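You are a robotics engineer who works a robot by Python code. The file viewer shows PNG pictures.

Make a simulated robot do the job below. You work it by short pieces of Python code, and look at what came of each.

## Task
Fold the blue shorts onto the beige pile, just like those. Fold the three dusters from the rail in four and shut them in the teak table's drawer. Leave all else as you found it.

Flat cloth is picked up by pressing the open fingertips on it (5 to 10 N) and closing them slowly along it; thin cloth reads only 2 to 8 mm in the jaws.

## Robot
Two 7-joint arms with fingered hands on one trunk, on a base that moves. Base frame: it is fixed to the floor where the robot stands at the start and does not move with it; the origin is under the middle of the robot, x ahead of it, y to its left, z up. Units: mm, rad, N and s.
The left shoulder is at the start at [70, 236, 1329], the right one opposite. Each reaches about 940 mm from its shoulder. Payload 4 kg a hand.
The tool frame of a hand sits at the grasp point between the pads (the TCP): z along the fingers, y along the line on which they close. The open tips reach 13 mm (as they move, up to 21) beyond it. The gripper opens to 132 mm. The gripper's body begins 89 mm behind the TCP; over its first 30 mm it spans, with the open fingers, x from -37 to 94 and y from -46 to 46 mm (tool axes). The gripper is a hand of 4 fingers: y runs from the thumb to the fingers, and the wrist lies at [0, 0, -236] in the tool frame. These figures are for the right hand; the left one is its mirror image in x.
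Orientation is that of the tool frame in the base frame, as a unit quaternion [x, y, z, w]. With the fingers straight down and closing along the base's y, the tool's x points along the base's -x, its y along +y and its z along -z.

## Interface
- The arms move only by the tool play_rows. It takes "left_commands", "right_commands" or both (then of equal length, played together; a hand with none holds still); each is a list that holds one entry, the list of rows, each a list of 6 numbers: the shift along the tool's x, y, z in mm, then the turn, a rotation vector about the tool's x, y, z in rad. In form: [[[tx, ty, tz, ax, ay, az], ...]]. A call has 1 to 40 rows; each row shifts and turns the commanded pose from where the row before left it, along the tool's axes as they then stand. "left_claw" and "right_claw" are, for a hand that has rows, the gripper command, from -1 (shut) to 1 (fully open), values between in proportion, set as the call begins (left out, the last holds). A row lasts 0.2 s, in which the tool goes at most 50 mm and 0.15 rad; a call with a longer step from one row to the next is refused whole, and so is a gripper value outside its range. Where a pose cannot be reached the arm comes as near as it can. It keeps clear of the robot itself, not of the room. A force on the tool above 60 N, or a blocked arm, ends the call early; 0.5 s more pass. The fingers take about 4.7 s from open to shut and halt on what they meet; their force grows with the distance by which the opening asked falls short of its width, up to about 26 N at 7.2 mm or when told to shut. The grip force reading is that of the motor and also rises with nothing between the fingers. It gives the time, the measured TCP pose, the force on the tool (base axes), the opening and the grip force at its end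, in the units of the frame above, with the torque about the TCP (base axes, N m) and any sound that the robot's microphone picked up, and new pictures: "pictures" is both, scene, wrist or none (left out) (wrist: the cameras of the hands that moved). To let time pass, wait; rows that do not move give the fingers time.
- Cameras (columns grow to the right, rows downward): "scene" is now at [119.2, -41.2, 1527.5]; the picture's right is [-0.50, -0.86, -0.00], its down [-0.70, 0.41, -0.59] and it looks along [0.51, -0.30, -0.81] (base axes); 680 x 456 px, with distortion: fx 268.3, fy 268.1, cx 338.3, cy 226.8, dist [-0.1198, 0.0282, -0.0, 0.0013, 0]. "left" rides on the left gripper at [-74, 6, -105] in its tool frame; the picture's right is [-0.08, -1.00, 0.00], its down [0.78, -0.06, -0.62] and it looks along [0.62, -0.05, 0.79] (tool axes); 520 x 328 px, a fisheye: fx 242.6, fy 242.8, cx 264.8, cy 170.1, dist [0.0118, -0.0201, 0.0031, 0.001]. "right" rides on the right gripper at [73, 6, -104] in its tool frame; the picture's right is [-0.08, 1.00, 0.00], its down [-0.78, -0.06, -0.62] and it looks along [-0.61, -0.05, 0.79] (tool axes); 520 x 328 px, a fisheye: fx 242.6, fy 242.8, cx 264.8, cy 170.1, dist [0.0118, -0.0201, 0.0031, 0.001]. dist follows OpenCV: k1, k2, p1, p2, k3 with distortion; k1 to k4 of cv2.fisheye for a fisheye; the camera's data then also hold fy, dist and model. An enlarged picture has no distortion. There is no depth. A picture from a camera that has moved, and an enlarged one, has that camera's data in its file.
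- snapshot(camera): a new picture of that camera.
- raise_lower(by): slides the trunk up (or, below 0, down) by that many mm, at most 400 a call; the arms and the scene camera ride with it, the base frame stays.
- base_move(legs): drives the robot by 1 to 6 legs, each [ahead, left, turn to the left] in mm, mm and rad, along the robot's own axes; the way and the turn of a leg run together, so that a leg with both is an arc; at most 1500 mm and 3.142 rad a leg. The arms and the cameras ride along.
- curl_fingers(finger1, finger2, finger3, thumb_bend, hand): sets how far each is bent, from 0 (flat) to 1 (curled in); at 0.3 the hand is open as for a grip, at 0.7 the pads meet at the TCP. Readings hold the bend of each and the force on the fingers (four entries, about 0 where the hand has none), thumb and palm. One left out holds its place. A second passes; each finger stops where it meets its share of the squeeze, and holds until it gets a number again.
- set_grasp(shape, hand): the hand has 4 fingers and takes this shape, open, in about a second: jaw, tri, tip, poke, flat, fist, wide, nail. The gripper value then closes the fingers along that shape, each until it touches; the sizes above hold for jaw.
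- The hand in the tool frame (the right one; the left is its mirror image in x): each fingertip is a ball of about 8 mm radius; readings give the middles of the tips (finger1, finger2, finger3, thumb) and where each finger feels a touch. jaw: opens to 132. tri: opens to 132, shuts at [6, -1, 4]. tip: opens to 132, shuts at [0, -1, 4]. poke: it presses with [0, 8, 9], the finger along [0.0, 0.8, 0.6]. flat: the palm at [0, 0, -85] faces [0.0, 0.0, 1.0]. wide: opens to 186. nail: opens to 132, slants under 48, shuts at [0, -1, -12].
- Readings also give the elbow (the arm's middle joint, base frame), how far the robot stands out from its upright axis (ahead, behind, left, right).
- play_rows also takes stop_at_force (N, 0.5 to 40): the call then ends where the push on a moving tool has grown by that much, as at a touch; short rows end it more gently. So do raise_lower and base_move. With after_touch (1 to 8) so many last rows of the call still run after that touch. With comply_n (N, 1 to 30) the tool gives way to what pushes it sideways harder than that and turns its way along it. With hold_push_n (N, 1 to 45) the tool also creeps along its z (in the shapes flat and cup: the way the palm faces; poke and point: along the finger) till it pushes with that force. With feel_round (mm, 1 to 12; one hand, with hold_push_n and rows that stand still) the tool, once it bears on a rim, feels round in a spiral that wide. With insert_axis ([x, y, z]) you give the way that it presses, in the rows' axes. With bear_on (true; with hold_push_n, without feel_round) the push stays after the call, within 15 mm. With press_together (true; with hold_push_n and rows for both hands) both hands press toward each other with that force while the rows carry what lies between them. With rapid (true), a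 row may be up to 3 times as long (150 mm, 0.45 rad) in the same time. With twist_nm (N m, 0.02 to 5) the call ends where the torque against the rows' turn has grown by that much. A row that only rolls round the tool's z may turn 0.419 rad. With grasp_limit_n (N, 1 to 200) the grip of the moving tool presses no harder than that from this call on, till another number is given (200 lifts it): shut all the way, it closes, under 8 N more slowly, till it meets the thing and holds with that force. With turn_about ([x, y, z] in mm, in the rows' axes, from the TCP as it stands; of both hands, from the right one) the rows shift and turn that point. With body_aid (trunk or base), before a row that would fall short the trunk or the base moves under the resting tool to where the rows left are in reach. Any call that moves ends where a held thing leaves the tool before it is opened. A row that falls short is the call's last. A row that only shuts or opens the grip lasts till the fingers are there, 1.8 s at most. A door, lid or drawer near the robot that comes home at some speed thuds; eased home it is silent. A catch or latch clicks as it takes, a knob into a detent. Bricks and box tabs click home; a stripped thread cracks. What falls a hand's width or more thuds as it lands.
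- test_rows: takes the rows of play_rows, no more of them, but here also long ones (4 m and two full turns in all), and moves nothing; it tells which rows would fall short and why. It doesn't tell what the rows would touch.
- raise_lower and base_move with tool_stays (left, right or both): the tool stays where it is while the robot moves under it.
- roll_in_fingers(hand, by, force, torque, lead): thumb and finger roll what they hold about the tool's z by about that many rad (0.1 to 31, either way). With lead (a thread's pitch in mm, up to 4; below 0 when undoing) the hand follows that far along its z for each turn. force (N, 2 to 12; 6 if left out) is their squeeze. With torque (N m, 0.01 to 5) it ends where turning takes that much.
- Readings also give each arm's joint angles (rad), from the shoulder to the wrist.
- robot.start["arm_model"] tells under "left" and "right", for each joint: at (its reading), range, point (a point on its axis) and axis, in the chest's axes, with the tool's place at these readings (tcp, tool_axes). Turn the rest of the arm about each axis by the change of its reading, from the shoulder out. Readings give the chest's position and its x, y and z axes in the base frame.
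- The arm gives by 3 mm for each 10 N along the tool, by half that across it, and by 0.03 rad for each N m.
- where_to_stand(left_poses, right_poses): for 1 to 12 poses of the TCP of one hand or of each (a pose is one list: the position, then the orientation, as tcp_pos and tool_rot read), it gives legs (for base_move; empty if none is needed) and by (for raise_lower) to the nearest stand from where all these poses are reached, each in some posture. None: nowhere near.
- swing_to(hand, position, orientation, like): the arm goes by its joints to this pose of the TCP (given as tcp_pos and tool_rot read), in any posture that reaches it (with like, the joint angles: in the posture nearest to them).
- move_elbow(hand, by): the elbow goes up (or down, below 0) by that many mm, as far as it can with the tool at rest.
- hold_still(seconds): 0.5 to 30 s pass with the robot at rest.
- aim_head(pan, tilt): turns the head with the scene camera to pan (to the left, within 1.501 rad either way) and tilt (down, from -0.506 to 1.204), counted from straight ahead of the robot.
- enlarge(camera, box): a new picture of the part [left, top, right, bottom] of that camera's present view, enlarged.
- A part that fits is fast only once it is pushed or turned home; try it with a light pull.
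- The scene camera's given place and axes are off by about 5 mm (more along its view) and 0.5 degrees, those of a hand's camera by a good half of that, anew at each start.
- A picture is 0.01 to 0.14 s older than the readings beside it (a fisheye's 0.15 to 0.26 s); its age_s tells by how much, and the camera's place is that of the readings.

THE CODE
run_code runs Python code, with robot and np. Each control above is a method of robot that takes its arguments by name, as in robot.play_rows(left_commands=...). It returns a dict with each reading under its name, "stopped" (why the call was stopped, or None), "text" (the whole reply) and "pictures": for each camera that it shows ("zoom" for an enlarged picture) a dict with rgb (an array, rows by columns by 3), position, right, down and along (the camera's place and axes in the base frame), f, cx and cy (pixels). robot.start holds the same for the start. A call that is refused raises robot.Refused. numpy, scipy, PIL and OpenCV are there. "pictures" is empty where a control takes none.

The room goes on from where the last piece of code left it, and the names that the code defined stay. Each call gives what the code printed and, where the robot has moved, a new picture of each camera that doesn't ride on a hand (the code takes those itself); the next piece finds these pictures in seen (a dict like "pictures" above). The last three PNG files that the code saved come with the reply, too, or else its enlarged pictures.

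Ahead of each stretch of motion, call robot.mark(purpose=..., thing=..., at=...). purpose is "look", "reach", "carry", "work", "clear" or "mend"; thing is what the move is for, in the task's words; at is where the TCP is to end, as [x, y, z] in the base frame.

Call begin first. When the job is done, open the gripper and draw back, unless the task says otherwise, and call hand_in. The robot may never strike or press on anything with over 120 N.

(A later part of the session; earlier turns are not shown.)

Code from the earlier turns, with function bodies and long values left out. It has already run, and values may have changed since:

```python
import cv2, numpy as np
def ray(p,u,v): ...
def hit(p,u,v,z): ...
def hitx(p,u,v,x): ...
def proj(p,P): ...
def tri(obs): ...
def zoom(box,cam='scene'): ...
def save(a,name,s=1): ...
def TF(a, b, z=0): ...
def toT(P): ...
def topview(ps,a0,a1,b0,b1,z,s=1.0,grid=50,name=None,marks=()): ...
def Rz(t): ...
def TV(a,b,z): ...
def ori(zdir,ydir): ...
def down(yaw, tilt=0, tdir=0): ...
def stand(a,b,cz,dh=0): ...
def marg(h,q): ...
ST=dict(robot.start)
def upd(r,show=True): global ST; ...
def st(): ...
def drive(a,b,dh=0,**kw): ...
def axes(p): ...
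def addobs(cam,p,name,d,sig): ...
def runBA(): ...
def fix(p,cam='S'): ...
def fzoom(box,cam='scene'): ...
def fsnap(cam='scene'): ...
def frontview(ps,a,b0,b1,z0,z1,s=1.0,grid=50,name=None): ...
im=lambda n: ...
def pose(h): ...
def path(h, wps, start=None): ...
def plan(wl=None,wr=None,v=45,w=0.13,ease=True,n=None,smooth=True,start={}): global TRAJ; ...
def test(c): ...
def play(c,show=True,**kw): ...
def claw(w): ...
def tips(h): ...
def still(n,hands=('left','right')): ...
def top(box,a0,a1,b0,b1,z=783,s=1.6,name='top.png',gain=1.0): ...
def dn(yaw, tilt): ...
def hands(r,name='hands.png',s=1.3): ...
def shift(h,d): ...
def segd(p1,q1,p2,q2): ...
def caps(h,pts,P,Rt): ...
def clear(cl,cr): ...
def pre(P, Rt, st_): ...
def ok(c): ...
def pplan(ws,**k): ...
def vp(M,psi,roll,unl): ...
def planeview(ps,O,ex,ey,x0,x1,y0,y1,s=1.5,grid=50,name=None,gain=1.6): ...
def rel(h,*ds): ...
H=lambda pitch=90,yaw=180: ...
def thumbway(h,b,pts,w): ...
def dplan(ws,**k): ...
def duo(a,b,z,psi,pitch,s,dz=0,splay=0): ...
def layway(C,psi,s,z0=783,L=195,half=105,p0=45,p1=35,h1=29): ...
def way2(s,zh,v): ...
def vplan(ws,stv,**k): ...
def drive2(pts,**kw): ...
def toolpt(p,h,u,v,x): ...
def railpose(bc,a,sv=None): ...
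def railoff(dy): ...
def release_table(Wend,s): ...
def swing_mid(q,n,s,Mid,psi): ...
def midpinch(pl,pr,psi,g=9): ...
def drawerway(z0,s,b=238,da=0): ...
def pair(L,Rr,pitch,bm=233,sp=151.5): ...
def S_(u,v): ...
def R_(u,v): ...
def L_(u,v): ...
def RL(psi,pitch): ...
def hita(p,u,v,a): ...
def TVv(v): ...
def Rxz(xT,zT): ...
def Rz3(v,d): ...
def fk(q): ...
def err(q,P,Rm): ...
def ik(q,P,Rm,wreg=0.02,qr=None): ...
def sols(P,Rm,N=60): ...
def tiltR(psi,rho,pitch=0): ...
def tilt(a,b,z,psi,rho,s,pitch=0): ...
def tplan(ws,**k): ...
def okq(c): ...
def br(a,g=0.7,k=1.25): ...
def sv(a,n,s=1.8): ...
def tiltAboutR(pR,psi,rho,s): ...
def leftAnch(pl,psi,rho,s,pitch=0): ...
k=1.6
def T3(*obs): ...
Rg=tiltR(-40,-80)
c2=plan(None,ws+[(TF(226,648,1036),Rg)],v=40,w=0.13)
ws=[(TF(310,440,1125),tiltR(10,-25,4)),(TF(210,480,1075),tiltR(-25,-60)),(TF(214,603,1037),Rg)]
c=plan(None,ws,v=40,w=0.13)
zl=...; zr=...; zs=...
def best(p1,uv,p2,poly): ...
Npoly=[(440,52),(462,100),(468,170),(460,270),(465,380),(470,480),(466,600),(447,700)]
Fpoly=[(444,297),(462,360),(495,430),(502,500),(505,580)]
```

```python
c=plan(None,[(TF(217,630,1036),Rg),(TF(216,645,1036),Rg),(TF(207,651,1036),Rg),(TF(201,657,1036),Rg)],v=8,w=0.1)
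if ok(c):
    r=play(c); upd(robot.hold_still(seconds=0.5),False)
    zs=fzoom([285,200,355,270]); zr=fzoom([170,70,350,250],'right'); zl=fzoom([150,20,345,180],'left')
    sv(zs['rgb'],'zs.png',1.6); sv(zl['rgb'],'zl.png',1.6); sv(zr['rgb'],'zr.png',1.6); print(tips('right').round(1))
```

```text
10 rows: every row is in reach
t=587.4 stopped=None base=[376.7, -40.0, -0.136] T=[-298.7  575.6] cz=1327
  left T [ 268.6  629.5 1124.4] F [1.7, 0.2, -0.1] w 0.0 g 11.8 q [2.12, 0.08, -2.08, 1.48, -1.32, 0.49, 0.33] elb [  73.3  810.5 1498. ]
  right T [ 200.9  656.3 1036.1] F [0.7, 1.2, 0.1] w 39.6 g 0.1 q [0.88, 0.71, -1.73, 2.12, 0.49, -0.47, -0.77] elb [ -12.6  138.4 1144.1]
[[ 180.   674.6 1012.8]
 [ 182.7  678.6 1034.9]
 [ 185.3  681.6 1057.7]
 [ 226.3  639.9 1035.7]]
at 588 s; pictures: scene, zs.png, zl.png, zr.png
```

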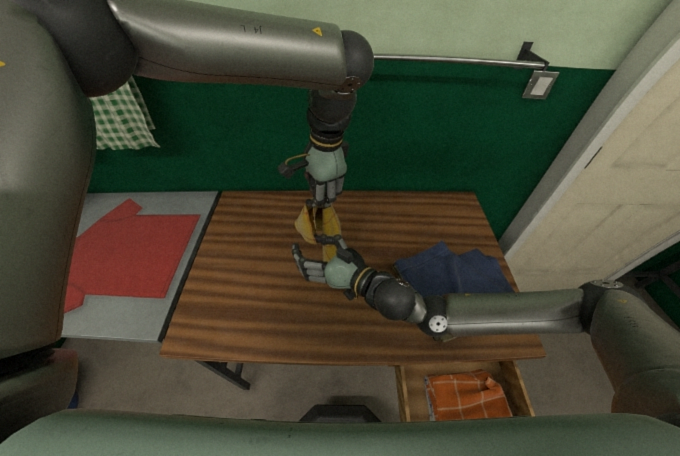

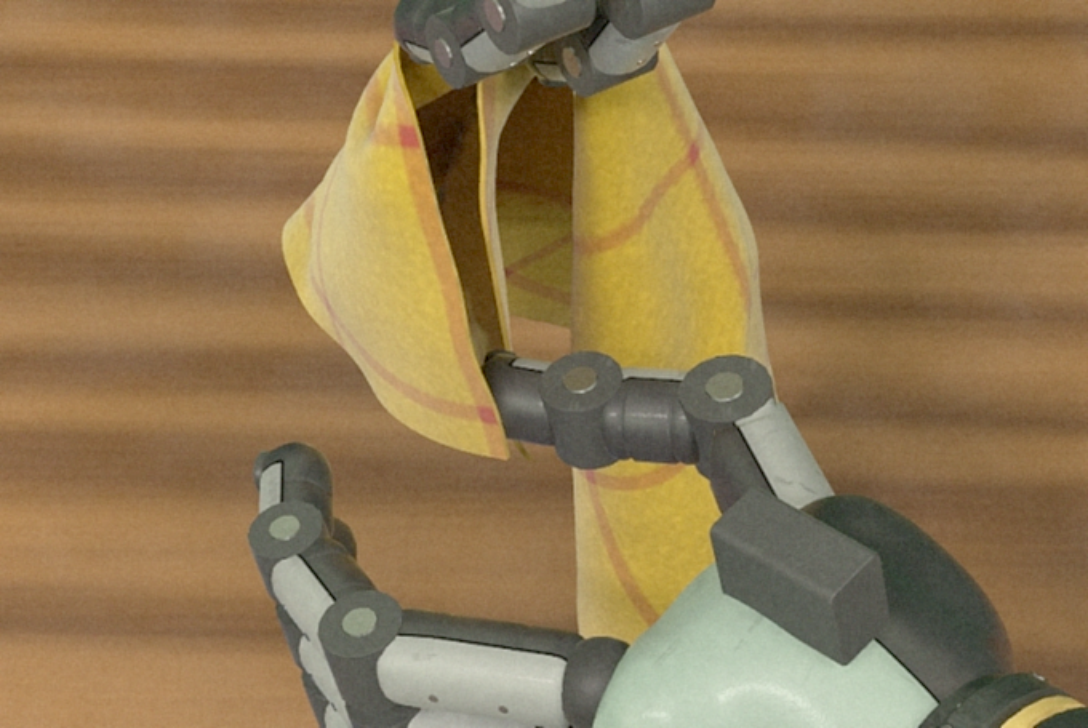

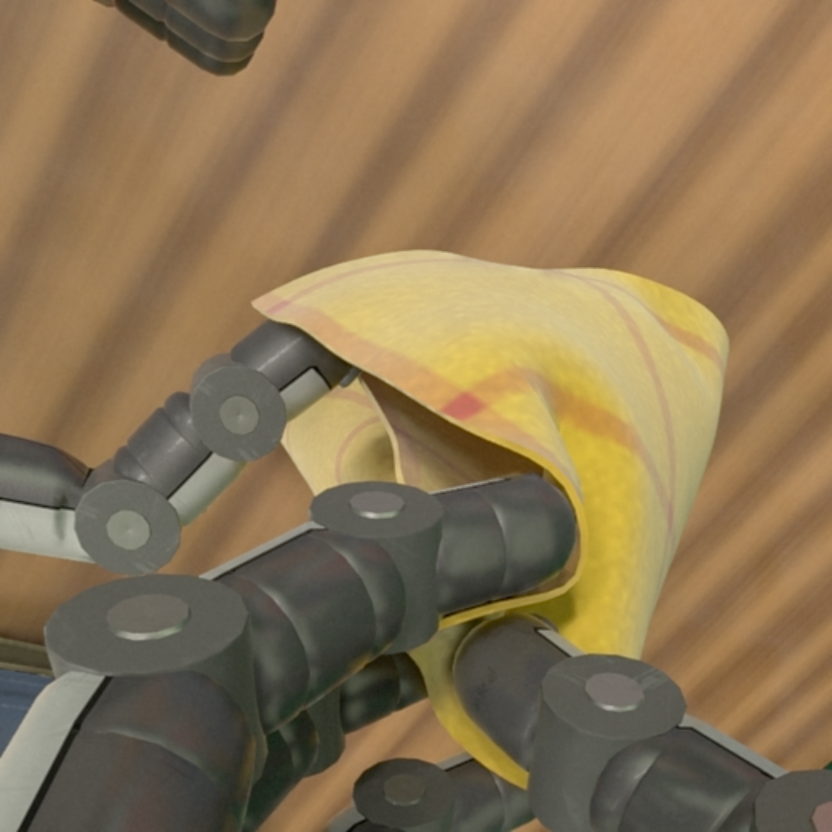

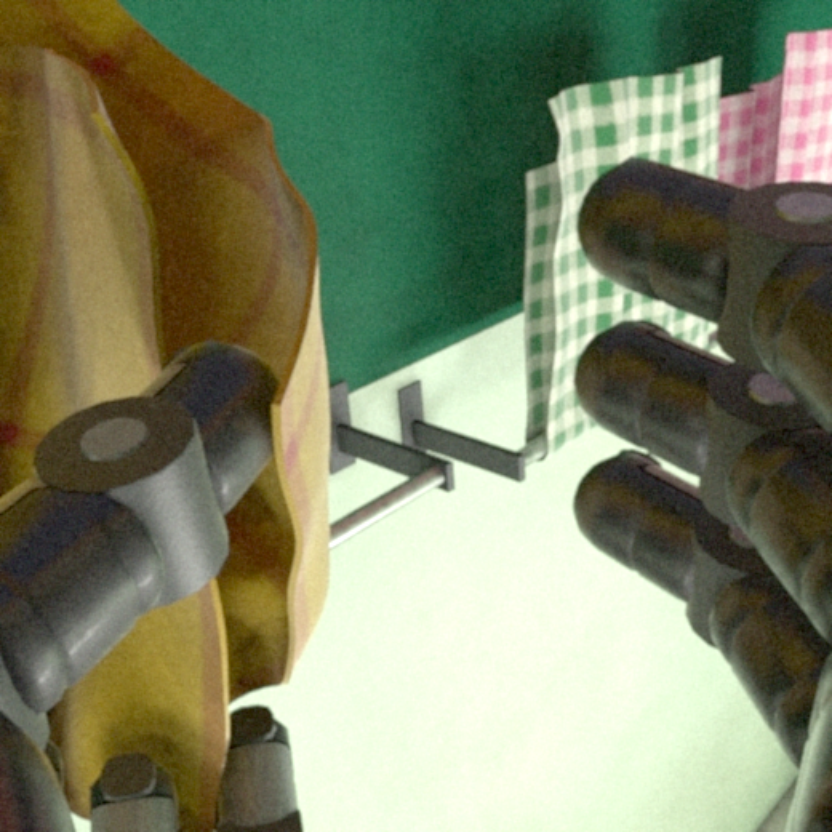

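```python
c=plan(None,[(TF(205,676,1036),Rg)],v=6,w=0.1,ease=False)
if ok(c):
    r=play(c)
    zs=fzoom([280,200,350,270]); zr=fzoom([150,70,330,250],'right'); zl=fzoom([150,20,345,180],'left')
    sv(zs['rgb'],'zs.png',1.6); sv(zl['rgb'],'zl.png',1.6); sv(zr['rgb'],'zr.png',1.6); print(tips('right').round(1))
```

```text
4 rows: every row is in reach
t=589.3 stopped=None base=[376.7, -40.0, -0.136] T=[-298.7  575.6] cz=1327
  left T [ 268.6  629.6 1124.3] F [1.6, 0.1, -0.3] w 0.0 g 12.0 q [2.12, 0.08, -2.08, 1.48, -1.32, 0.49, 0.33] elb [  73.3  810.5 1498. ]
  right T [ 204.4  676.3 1035.4] F [1.1, 1.2, -0.6] w 39.6 g 0.2 q [0.88, 0.65, -1.71, 2.08, 0.48, -0.48, -0.76] elb [  -4.9  155.  1137.1]
[[ 183.2  694.6 1012.3]
 [ 185.9  698.5 1034.4]
 [ 188.5  701.2 1057.2]
 [ 229.8  660.1 1034.7]]
at 589 s; pictures: scene, zs.png, zl.png, zr.png
```

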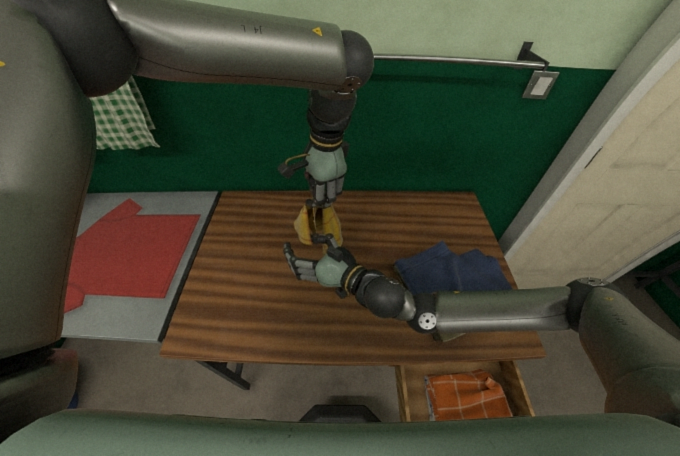

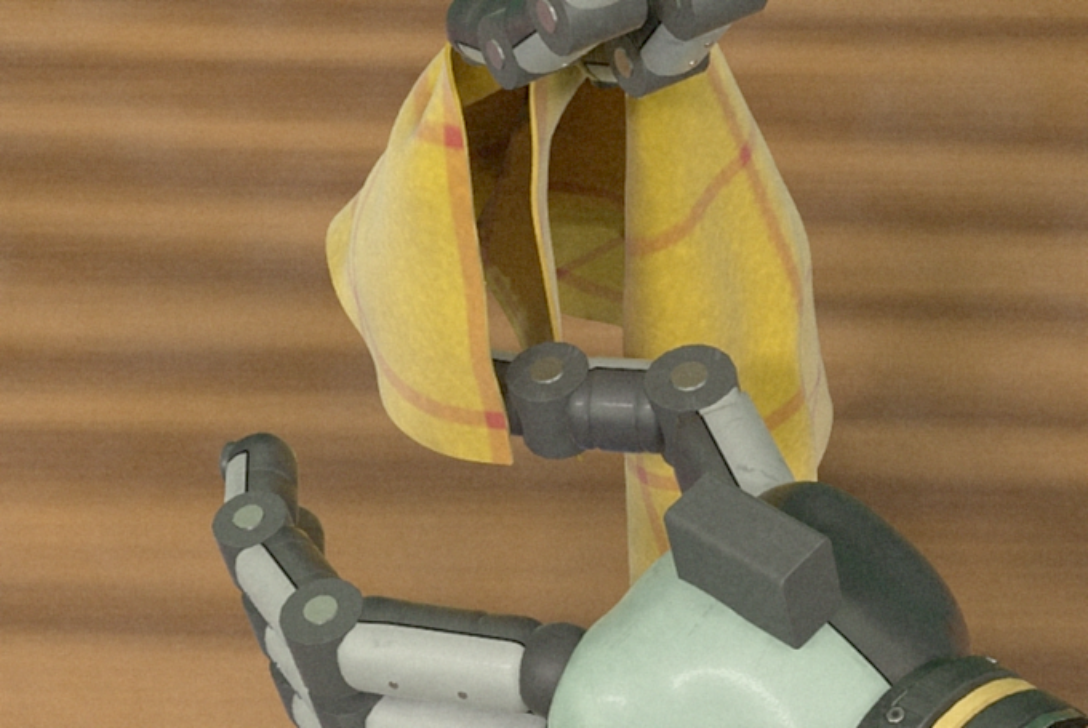

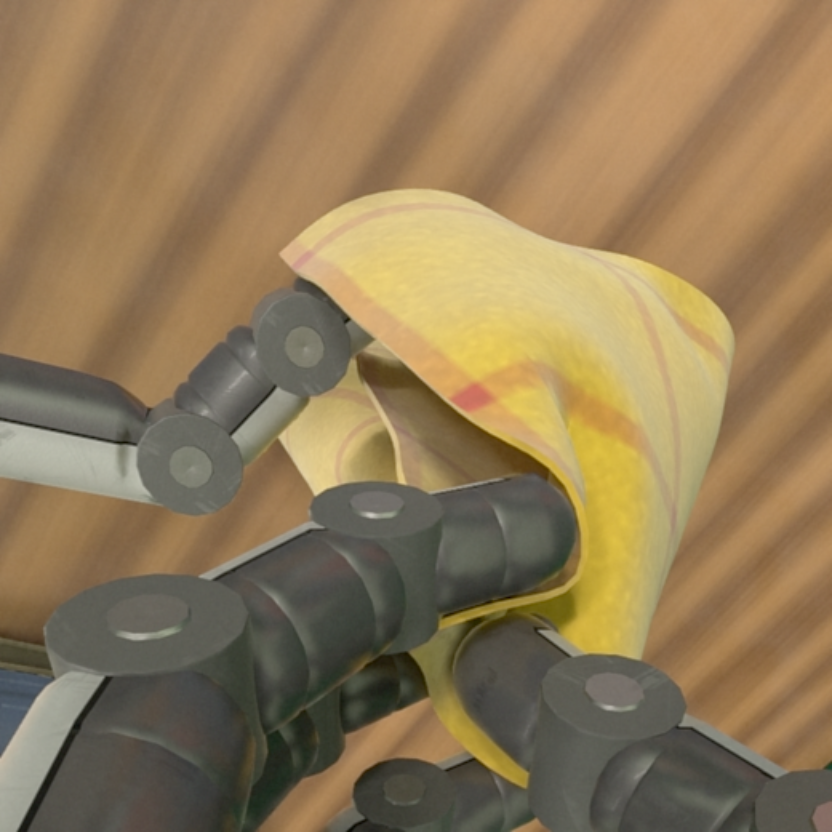

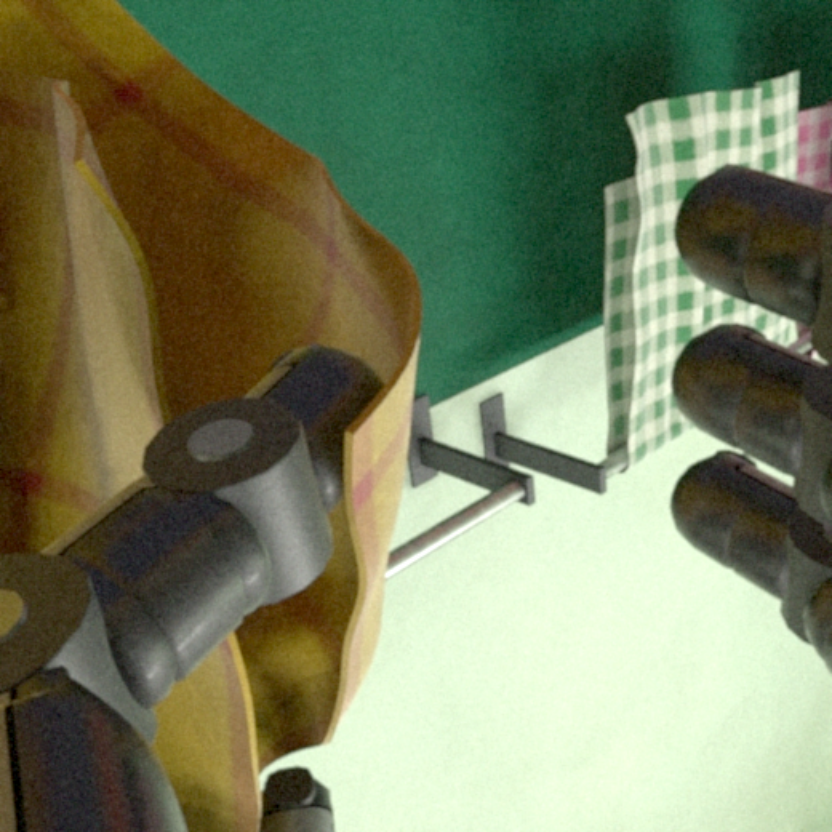

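```python
print('F',T3((zs,512,463),(zl,280,254),(zr,346,433)))
Lp=[(346,433),(385,390),(415,345),(420,300),(405,255),(360,215),(320,160)]
for uv in[(470,461),(440,453),(410,437),(388,410)]: print('L',uv,best(zs,uv,zr,Lp))
Sp=[(346,433),(347,500),(360,580),(348,640),(330,740)]
for uv in[(505,410),(492,350),(484,290)]: print('S',uv,best(zs,uv,zr,Sp))
```

```text
F (array([ 212.1,  648.1, 1027.3]), [4.0, 2.2, 2.0])
L (470, 461) (array([ 213.8,  653.9, 1027.7]), 0.0, array([359., 418.]))
L (440, 453) (array([ 216.6,  661.1, 1026.9]), 0.0, array([388., 385.]))
L (410, 437) (array([ 221.3,  668.5, 1026.8]), 0.0, array([407., 357.]))
L (388, 410) (array([ 227.2,  673.9, 1029.3]), 0.0, array([410., 353.]))
S (505, 410) (array([ 210.2,  643.8, 1051.4]), 0.0, array([349., 636.]))
S (492, 350) (array([ 217.9,  646.4, 1062.8]), 0.1, array([342., 674.]))
S (484, 290) (array([ 224.7,  647.7, 1075.2]), 0.1, array([334., 719.]))
at 589 s; pictures: none, as the robot has not moved
```

```python
c=plan(None,[(TF(210,681,1049),Rg)],n=3,ease=False)
if ok(c):
    r=play(c,show=False)
    c=plan(None,[(TF(221,672,1049),Rg)],n=8,ease=False); c['right_commands'][0]+= [[0.]*6]*2
    r=play(c,right_claw=-1,grasp_limit_n=15)
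    zs=fzoom([280,200,350,270]); zr=fzoom([170,70,350,250],'right'); zl=fzoom([150,20,345,180],'left')
    sv(zs['rgb'],'zs.png',1.6); sv(zl['rgb'],'zl.png',1.6); sv(zr['rgb'],'zr.png',1.6); print(tips('right').round(1),ST['right_fingertips'])
```

```text
3 rows: every row is in reach
t=592.8 stopped=None base=[376.7, -40.0, -0.136] T=[-298.7  575.6] cz=1328
  left T [ 268.5  629.5 1124.4] F [1.7, 0.1, 0.0] w 0.0 g 12.0 q [2.12, 0.08, -2.08, 1.48, -1.32, 0.49, 0.33] elb [  73.3  810.3 1498.1]
  right T [ 220.5  671.5 1049.1] F [0.8, 1.3, -0.1] w 0.0 g 14.7 q [0.94, 0.66, -1.7, 2.08, 0.43, -0.5, -0.7] elb [   3.6  151.  1151.9]
[[ 221.9  667.7 1026.2]
 [ 218.8  683.9 1047.4]
 [ 227.7  674.2 1071.3]
 [ 227.8  669.8 1048.4]] [[22.9, -3.5, 2.1], [0.2, 9.3, 8.5], [-23.0, -3.8, 2.7], [0.1, -6.7, 3.5]]
at 593 s; pictures: scene, zs.png, zl.png, zr.png
```

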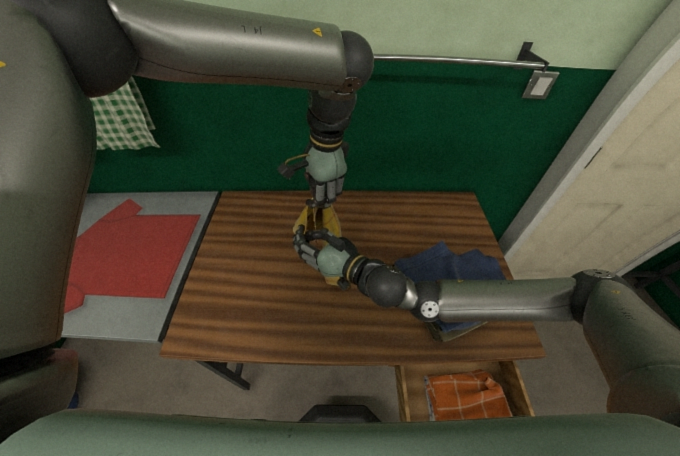

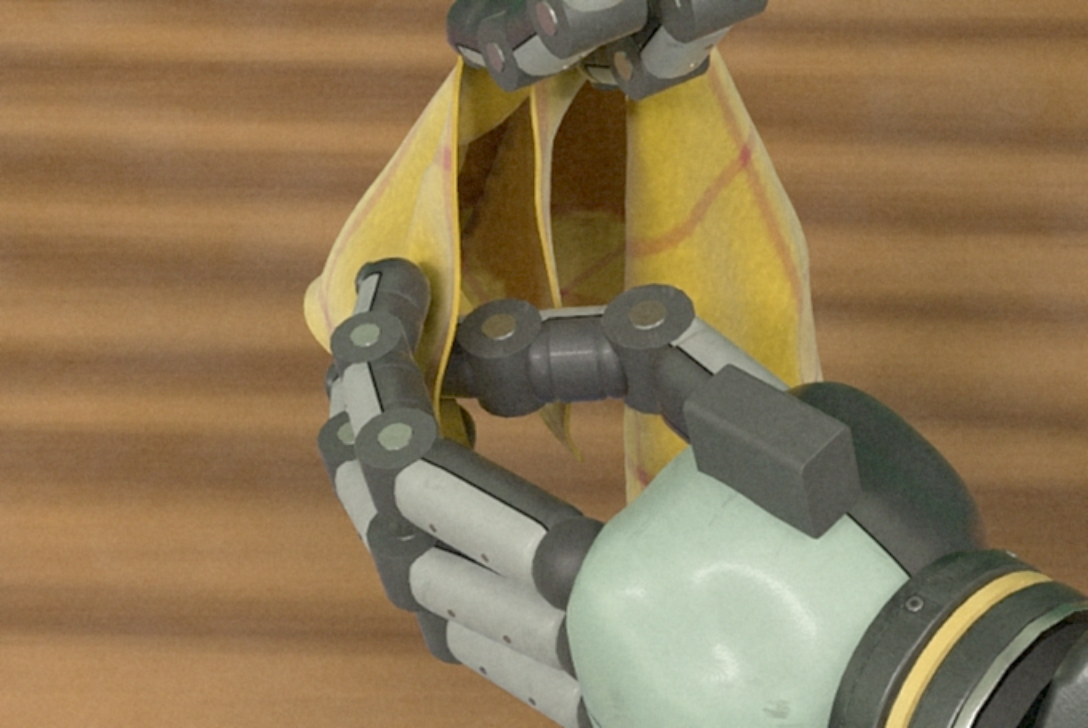

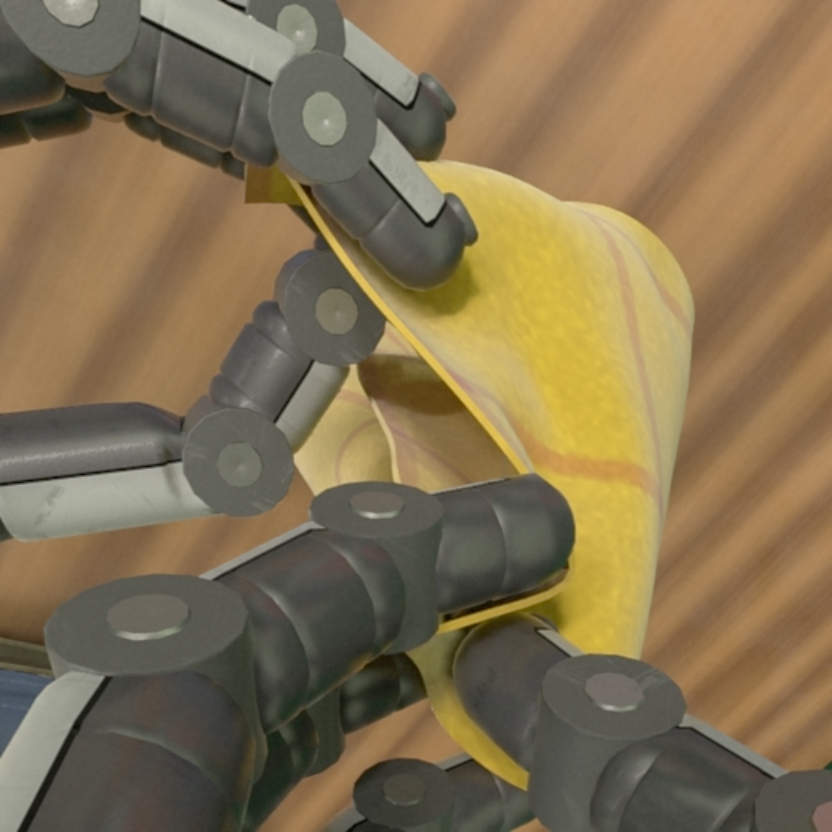

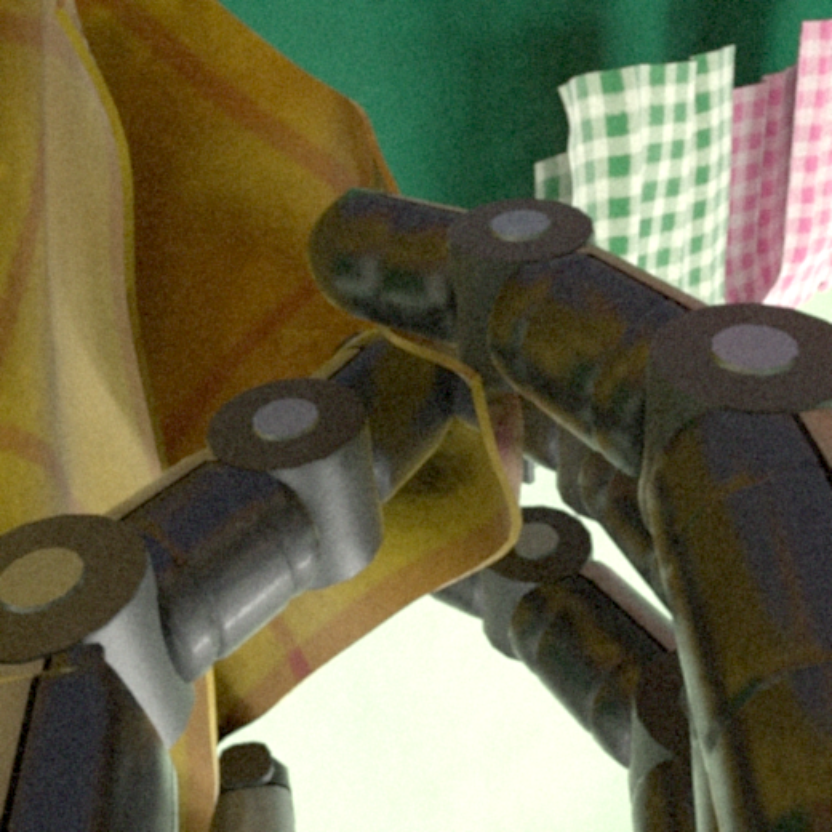

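```python
pl_,Rl_=pose('left')
wl=[(pl_+np.array([0,0,14]),Rl_),(TF(270,720,1150),tiltR(20,15,8)),(TF(200,830,1080),tiltR(20,50,0))]
for fin in[(TF(240,540,1250),tiltR(0,10,25)),(TF(240,540,1250),tiltR(0,10,45)),(TF(240,540,1250),tiltR(0,25,45)),(TF(260,540,1260),tiltR(0,30,60))]:
    wr=[(TF(214,668,1052),Rg),(TF(190,600,1100),tiltR(-30,-50,8)),fin]
    c=plan(wl,wr,v=35,w=0.12); ok(c)
```

```text
17 rows: every row is in reach
17 rows: every row is in reach
19 rows: every row is in reach
21 rows: every row is in reach
at 595 s; pictures: scene
```

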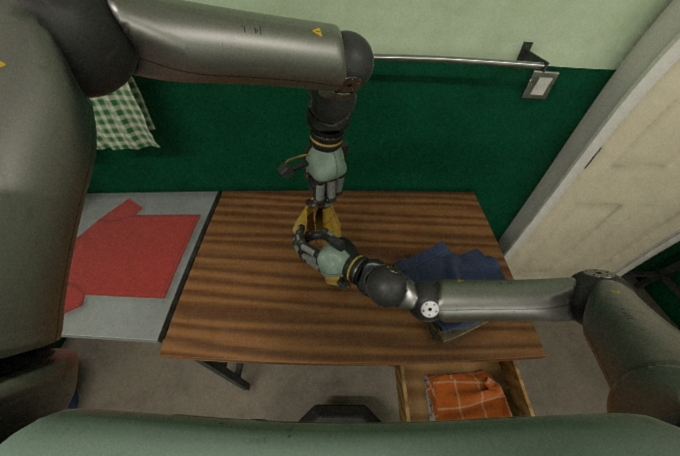

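```python
robot.mark(purpose="mend",thing="yellow duster",at=[float(x) for x in TF(240,540,1260)])
pl_,Rl_=pose('left')
c=plan([(pl_+np.array([0,0,12]),Rl_)],None,n=5,ease=False)
if ok(c):
    r=play(c,left_claw=claw(44),grasp_limit_n=200,show=False)
    wl=[(TF(275,690,1160),tiltR(28,5,8)),(TF(255,770,1140),tiltR(20,25,6)),(TF(210,830,1060),tiltR(20,50,0))]
    wr=[(TF(205,650,1058),tiltR(-38,-72)),(TF(195,590,1120),tiltR(-25,-42,8)),(TF(240,540,1260),tiltR(0,18,25))]
    c=plan(wl,wr,v=35,w=0.12)
    if ok(c):
        r=play(c); upd(robot.hold_still(seconds=1.0),False)
        PL=fsnap('left'); PR=fsnap('right'); save(np.hstack([br(PL['rgb'],0.8,1.1),br(PR['rgb'],0.8,1.1)]),'hands.png',1.3)
        zs=fzoom([270,130,420,300]); sv(zs['rgb'],'zs.png',1.6)
```

```text
5 rows: every row is in reach
18 rows: every row is in reach
t=600.8 stopped=None base=[376.7, -40.0, -0.136] T=[-298.7  575.6] cz=1327
  left T [ 210.6  830.9 1060.6] F [1.3, 1.9, 0.3] w 42.9 g 0.2 q [1.94, 1.39, -2.18, 1.98, -0.58, 0.46, -0.5] elb [-143.6 1148.  1342. ]
  right T [ 239.8  540.8 1259.3] F [0.6, 0.5, -0.5] w 0.0 g 14.8 q [2.56, -0.02, -2.08, 1.76, -1.28, 0.46, -0.07] elb [ -25.4  376.1 1608.1]
at 603 s; pictures: scene, hands.png, zs.png
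```

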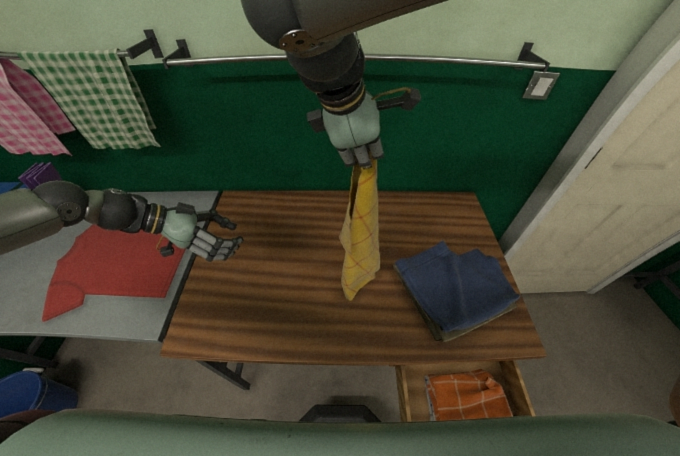

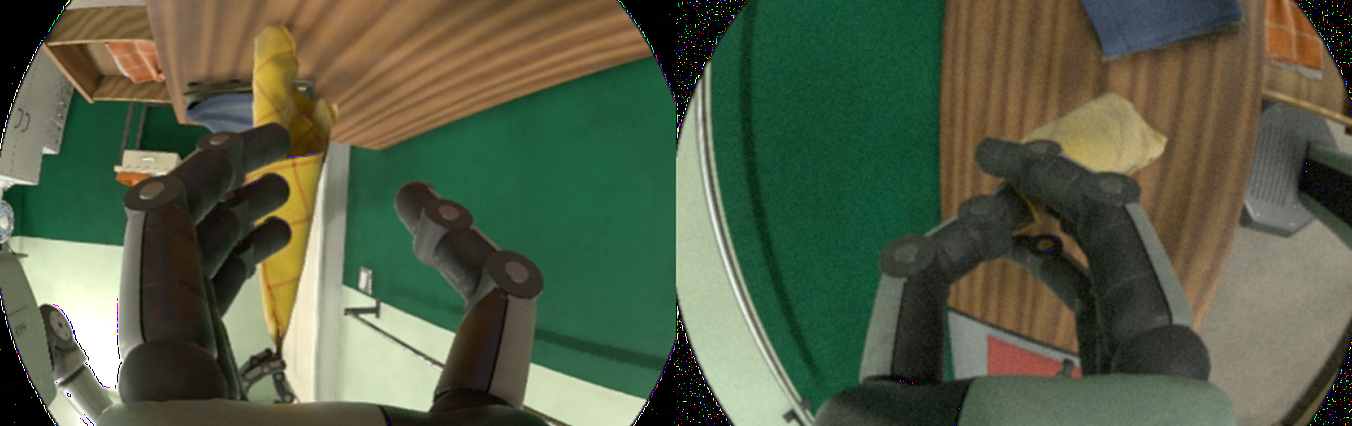

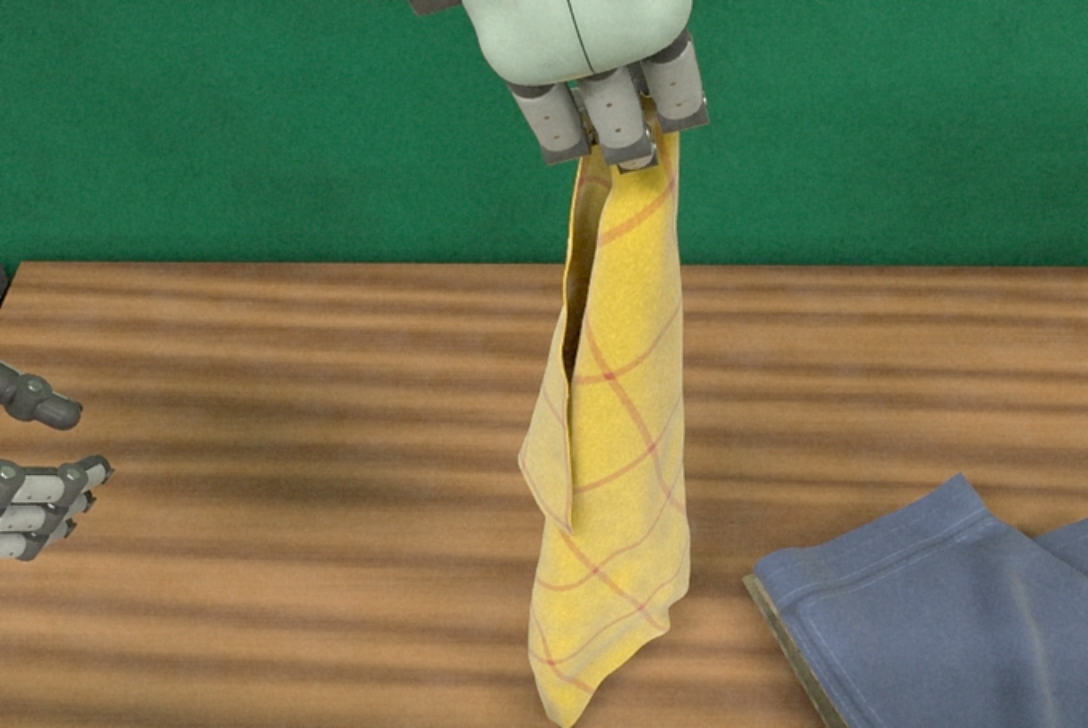

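```python
zs=fzoom([320,195,385,270]); zl=fzoom([170,60,290,180],'left'); sv(zs['rgb'],'zs.png',1.6); sv(zl['rgb'],'zl.png',1.6)
zl2=fzoom([160,10,300,300],'left'); sv(zl2['rgb'],'zl2.png',1.6)
```

```text
at 603 s; pictures: zs.png, zl.png, zl2.png
```

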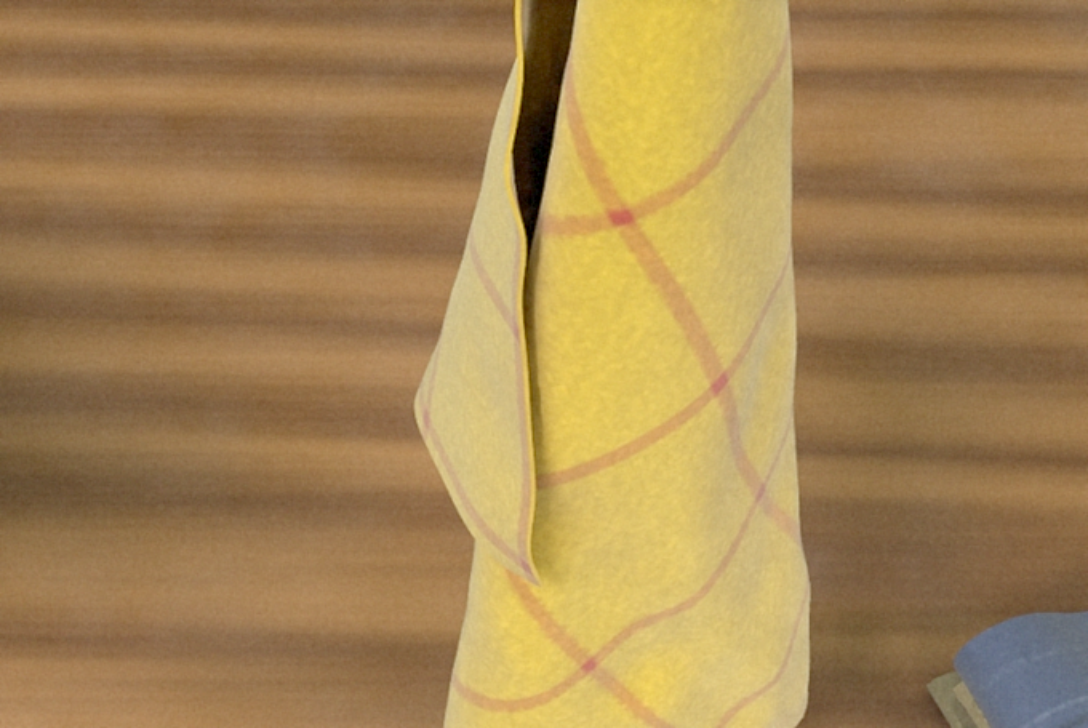

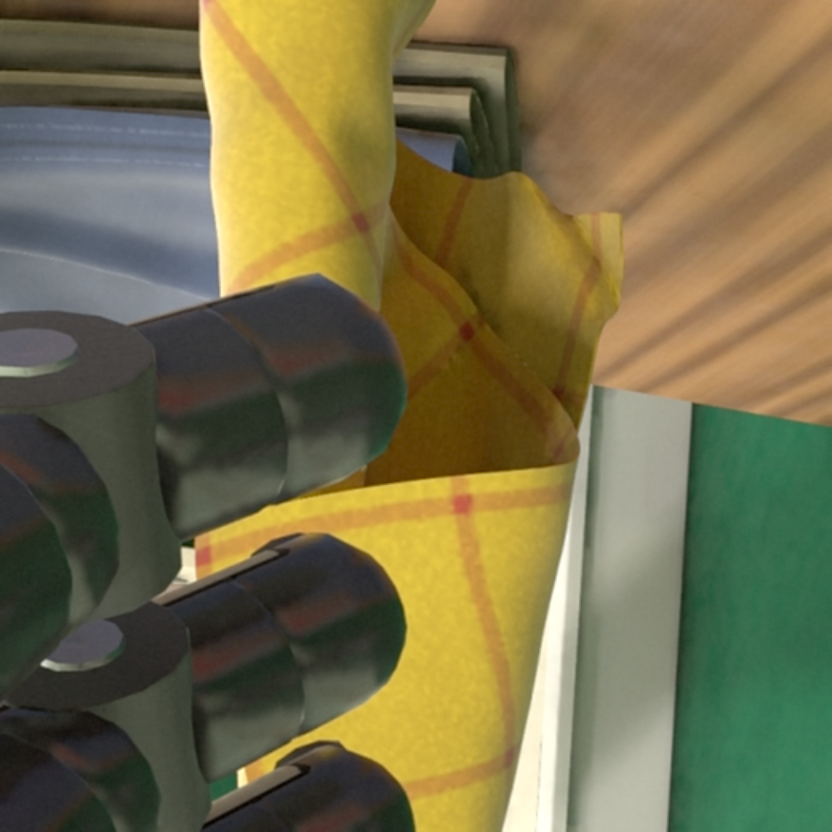

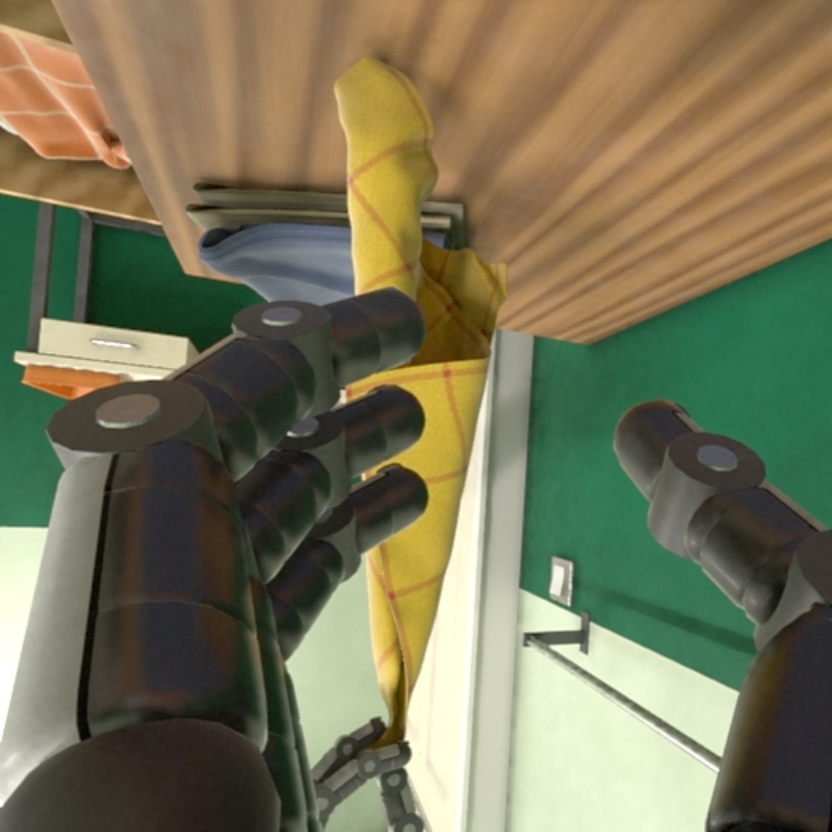

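```python
print('N red1',T3((zs,526,567),(zl,204,556)))
print('N red2 (long edge)',T3((zs,427,420),(zl,462,503)))
print('body cross', T3((zs,590,665),(zl,208,3)),T3((zs,590,665),(zl2,354,182)))
print('body cross2 guess', T3((zs,515,580),(zl,260,275)))
print('short edge red', T3((zs,518,335),(zl,245,800)), T3((zs,518,335),(zl2,370,490)),T3((zs,515,60),(zl2,392,595)))
for uv in[(622,216),(719,383)]:
    o,d=ray(zs,uv[0]/k,uv[1]/k); print(uv,[toT(o+d*t).round() for t in(550,600,650)])
```

```text
N red1 (array([ 198.3,  554.3, 1009.8]), [1.7, 1.7])
N red2 (long edge) (array([258.4, 578.5, 991.9]), [1.6, 1.6])
body cross (array([216.1, 538.4, 880.9]), [34.1, 34.1]) (array([218. , 538.1, 878.5]), [33.8, 33.8])
body cross2 guess (array([219.8, 556.4, 945.5]), [17.7, 17.7])
short edge red (array([ 214.8,  557.7, 1073.6]), [5.0, 5.0]) (array([ 216.7,  557.9, 1075.3]), [2.5, 2.5]) (array([ 235.4,  560.4, 1145.8]), [1.9, 1.9])
(622, 216) [array([ 205.,  538., 1132.]), array([ 239.,  534., 1096.]), array([ 273.,  530., 1059.])]
(719, 383) [array([ 177.,  518., 1111.]), array([ 209.,  512., 1072.]), array([ 240.,  506., 1034.])]
at 603 s; pictures: none, as the robot has not moved
```

```python
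Lg=tiltR(62,75); print([ (toT(TF(0,0,0)+Lg[:,i]*100)/100) for i in range(3)])
ws=[(TF(165,680,1038),tiltR(48,66)),(TF(168,568,1024),Lg)]
c=plan(ws,None,v=35,w=0.12); c2=plan(ws+[(TF(240,600,1018),Lg)],None,v=35,w=0.12)
if ok(c2) and ok(c):
    robot.mark(purpose="mend",thing="yellow duster",at=[float(x) for x in TF(230,585,1018)])
    r=play(c,left_claw=claw(40)); upd(robot.hold_still(seconds=0.5),False)
    zs=fzoom([315,215,385,285]); zl=fzoom([170,70,350,250],'left')
    sv(zs['rgb'],'zs.png',1.6); sv(zl['rgb'],'zl.png',1.6); print(tips('left').round(1))
```

```text
[array([ 0.2, -0.1,  1. ]), array([-0.5, -0.9, -0. ]), array([ 0.9, -0.5, -0.3])]
13 rows: every row is in reach
10 rows: every row is in reach
t=605.3 stopped=None base=[376.7, -40.0, -0.136] T=[-298.7  575.6] cz=1327
  left T [ 167.8  567.3 1023.2] F [1.6, 2.6, 1.5] w 40.5 g 0.0 q [0.78, 0.61, -1.94, 2.28, 1.26, -0.76, -1.31] elb [ -26.9  987.  1105.9]
  right T [ 239.1  540.6 1259.7] F [0.7, 0.1, -1.4] w 0.0 g 15.2 q [2.56, -0.03, -2.08, 1.75, -1.28, 0.46, -0.07] elb [ -25.7  377.2 1608.2]
[[ 153.7  542.9  999.9]
 [ 158.5  539.3 1021.6]
 [ 163.6  537.1 1044.1]
 [ 184.1  591.7 1022.8]]
at 606 s; pictures: scene, zs.png, zl.png
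```

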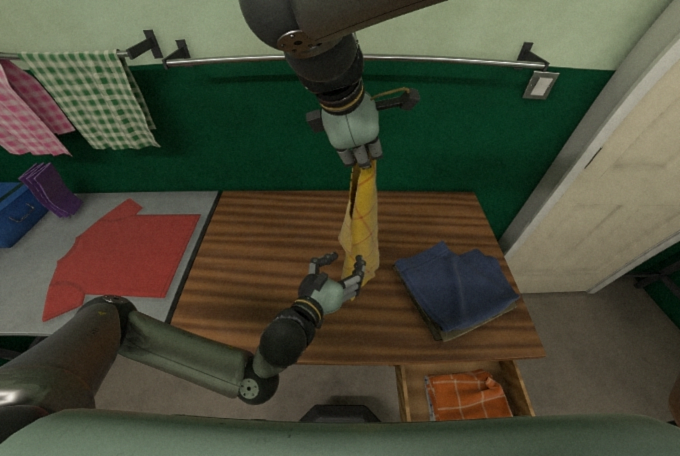

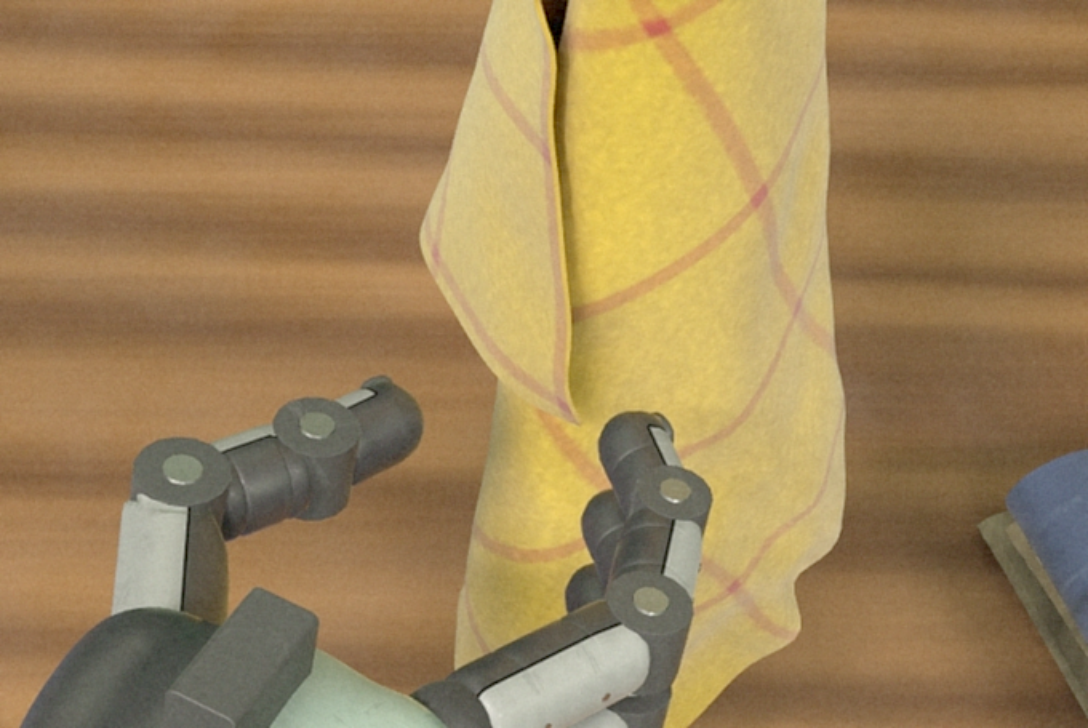

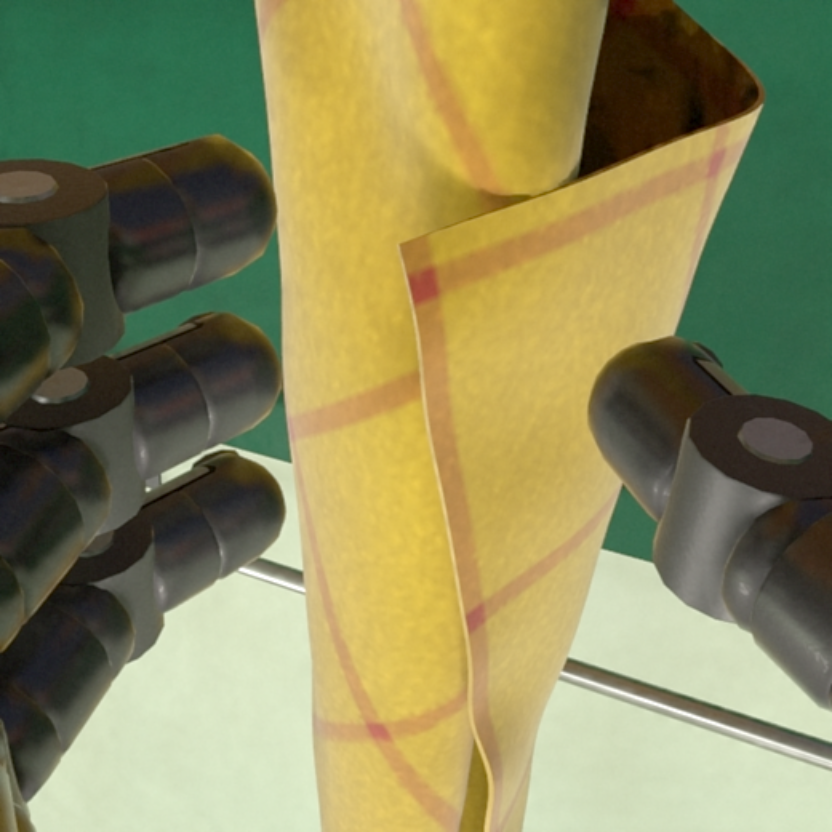

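```python
print('N',T3((zs,578,424),(zl,400,243)),'red1',T3((zs,562,402),(zl,425,286)))
print('red2',T3((zs,436,252),(zl,716,162)),'short red',T3((zs,549,157),(zl,476,617)))
print('body cross up',T3((zs,656,26),(zl,378,731)))
Bp=[(420,385),(350,408),(292,424)]
for uv in[(575,314),(620,298),(680,267)]: print('B',uv,best(zs,uv,zl,Bp))
print('thumb',T3((zs,392,422),(zl,640,400)),'f3',T3((zs,630,442),(zl,240,505)))
```

```text
N (array([ 195.8,  546.7, 1006.4]), [0.2, 0.2]) red1 (array([ 197.6,  550.6, 1012.6]), [0.2, 0.2])
red2 (array([255.4, 579.5, 994.2]), [0.2, 0.2]) short red (array([ 215.4,  556.4, 1079. ]), [0.8, 0.8])
body cross up (array([ 218.6,  535.3, 1117. ]), [0.3, 0.3])
B (575, 314) (array([ 207.3,  547.2, 1032.4]), 1.3, array([420., 385.]))
B (620, 298) (array([ 209.6,  538.4, 1036.4]), 0.1, array([389., 395.]))
B (680, 267) (array([ 212.8,  525.1, 1043.7]), 0.0, array([334., 412.]))
thumb (array([ 186.9,  589.3, 1019.7]), [0.2, 0.2]) f3 (array([ 166.9,  538.2, 1041.9]), [0.0, 0.0])
at 606 s; pictures: none, as the robot has not moved
```

```python
off=np.array([9.3,28,1.6])
ws=[(TF(*(np.array(p)+off)),Lg) for p in[(200,535,1026),(215,541,1026),(219,558,1026),(224,574,1026)]]
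c=plan(ws,None,v=9,w=0.1)
if ok(c):
    r=play(c); upd(robot.hold_still(seconds=0.5),False)
    zs=fzoom([305,205,375,275]); zl=fzoom([170,70,350,250],'left')
    sv(zs['rgb'],'zs.png',1.6); sv(zl['rgb'],'zl.png',1.6); print(tips('left').round(1))
```

```text
13 rows: every row is in reach
t=609.6 stopped=None base=[376.7, -40.0, -0.136] T=[-298.7  575.6] cz=1328
  left T [ 233.4  601.4 1028.3] F [1.3, 2.5, 1.3] w 40.5 g 0.1 q [0.91, 0.78, -1.84, 2.21, 0.86, -0.76, -0.9] elb [ -25.5 1034.9 1157.2]
  right T [ 239.5  540.8 1259.4] F [0.9, 0.4, -0.7] w 0.0 g 15.0 q [2.56, -0.03, -2.08, 1.76, -1.28, 0.46, -0.07] elb [ -25.7  377.2 1608.2]
[[ 219.   577.5 1005. ]
 [ 223.9  573.9 1026.7]
 [ 229.   571.6 1049.2]
 [ 249.5  626.3 1027.9]]
at 611 s; pictures: scene, zs.png, zl.png
```

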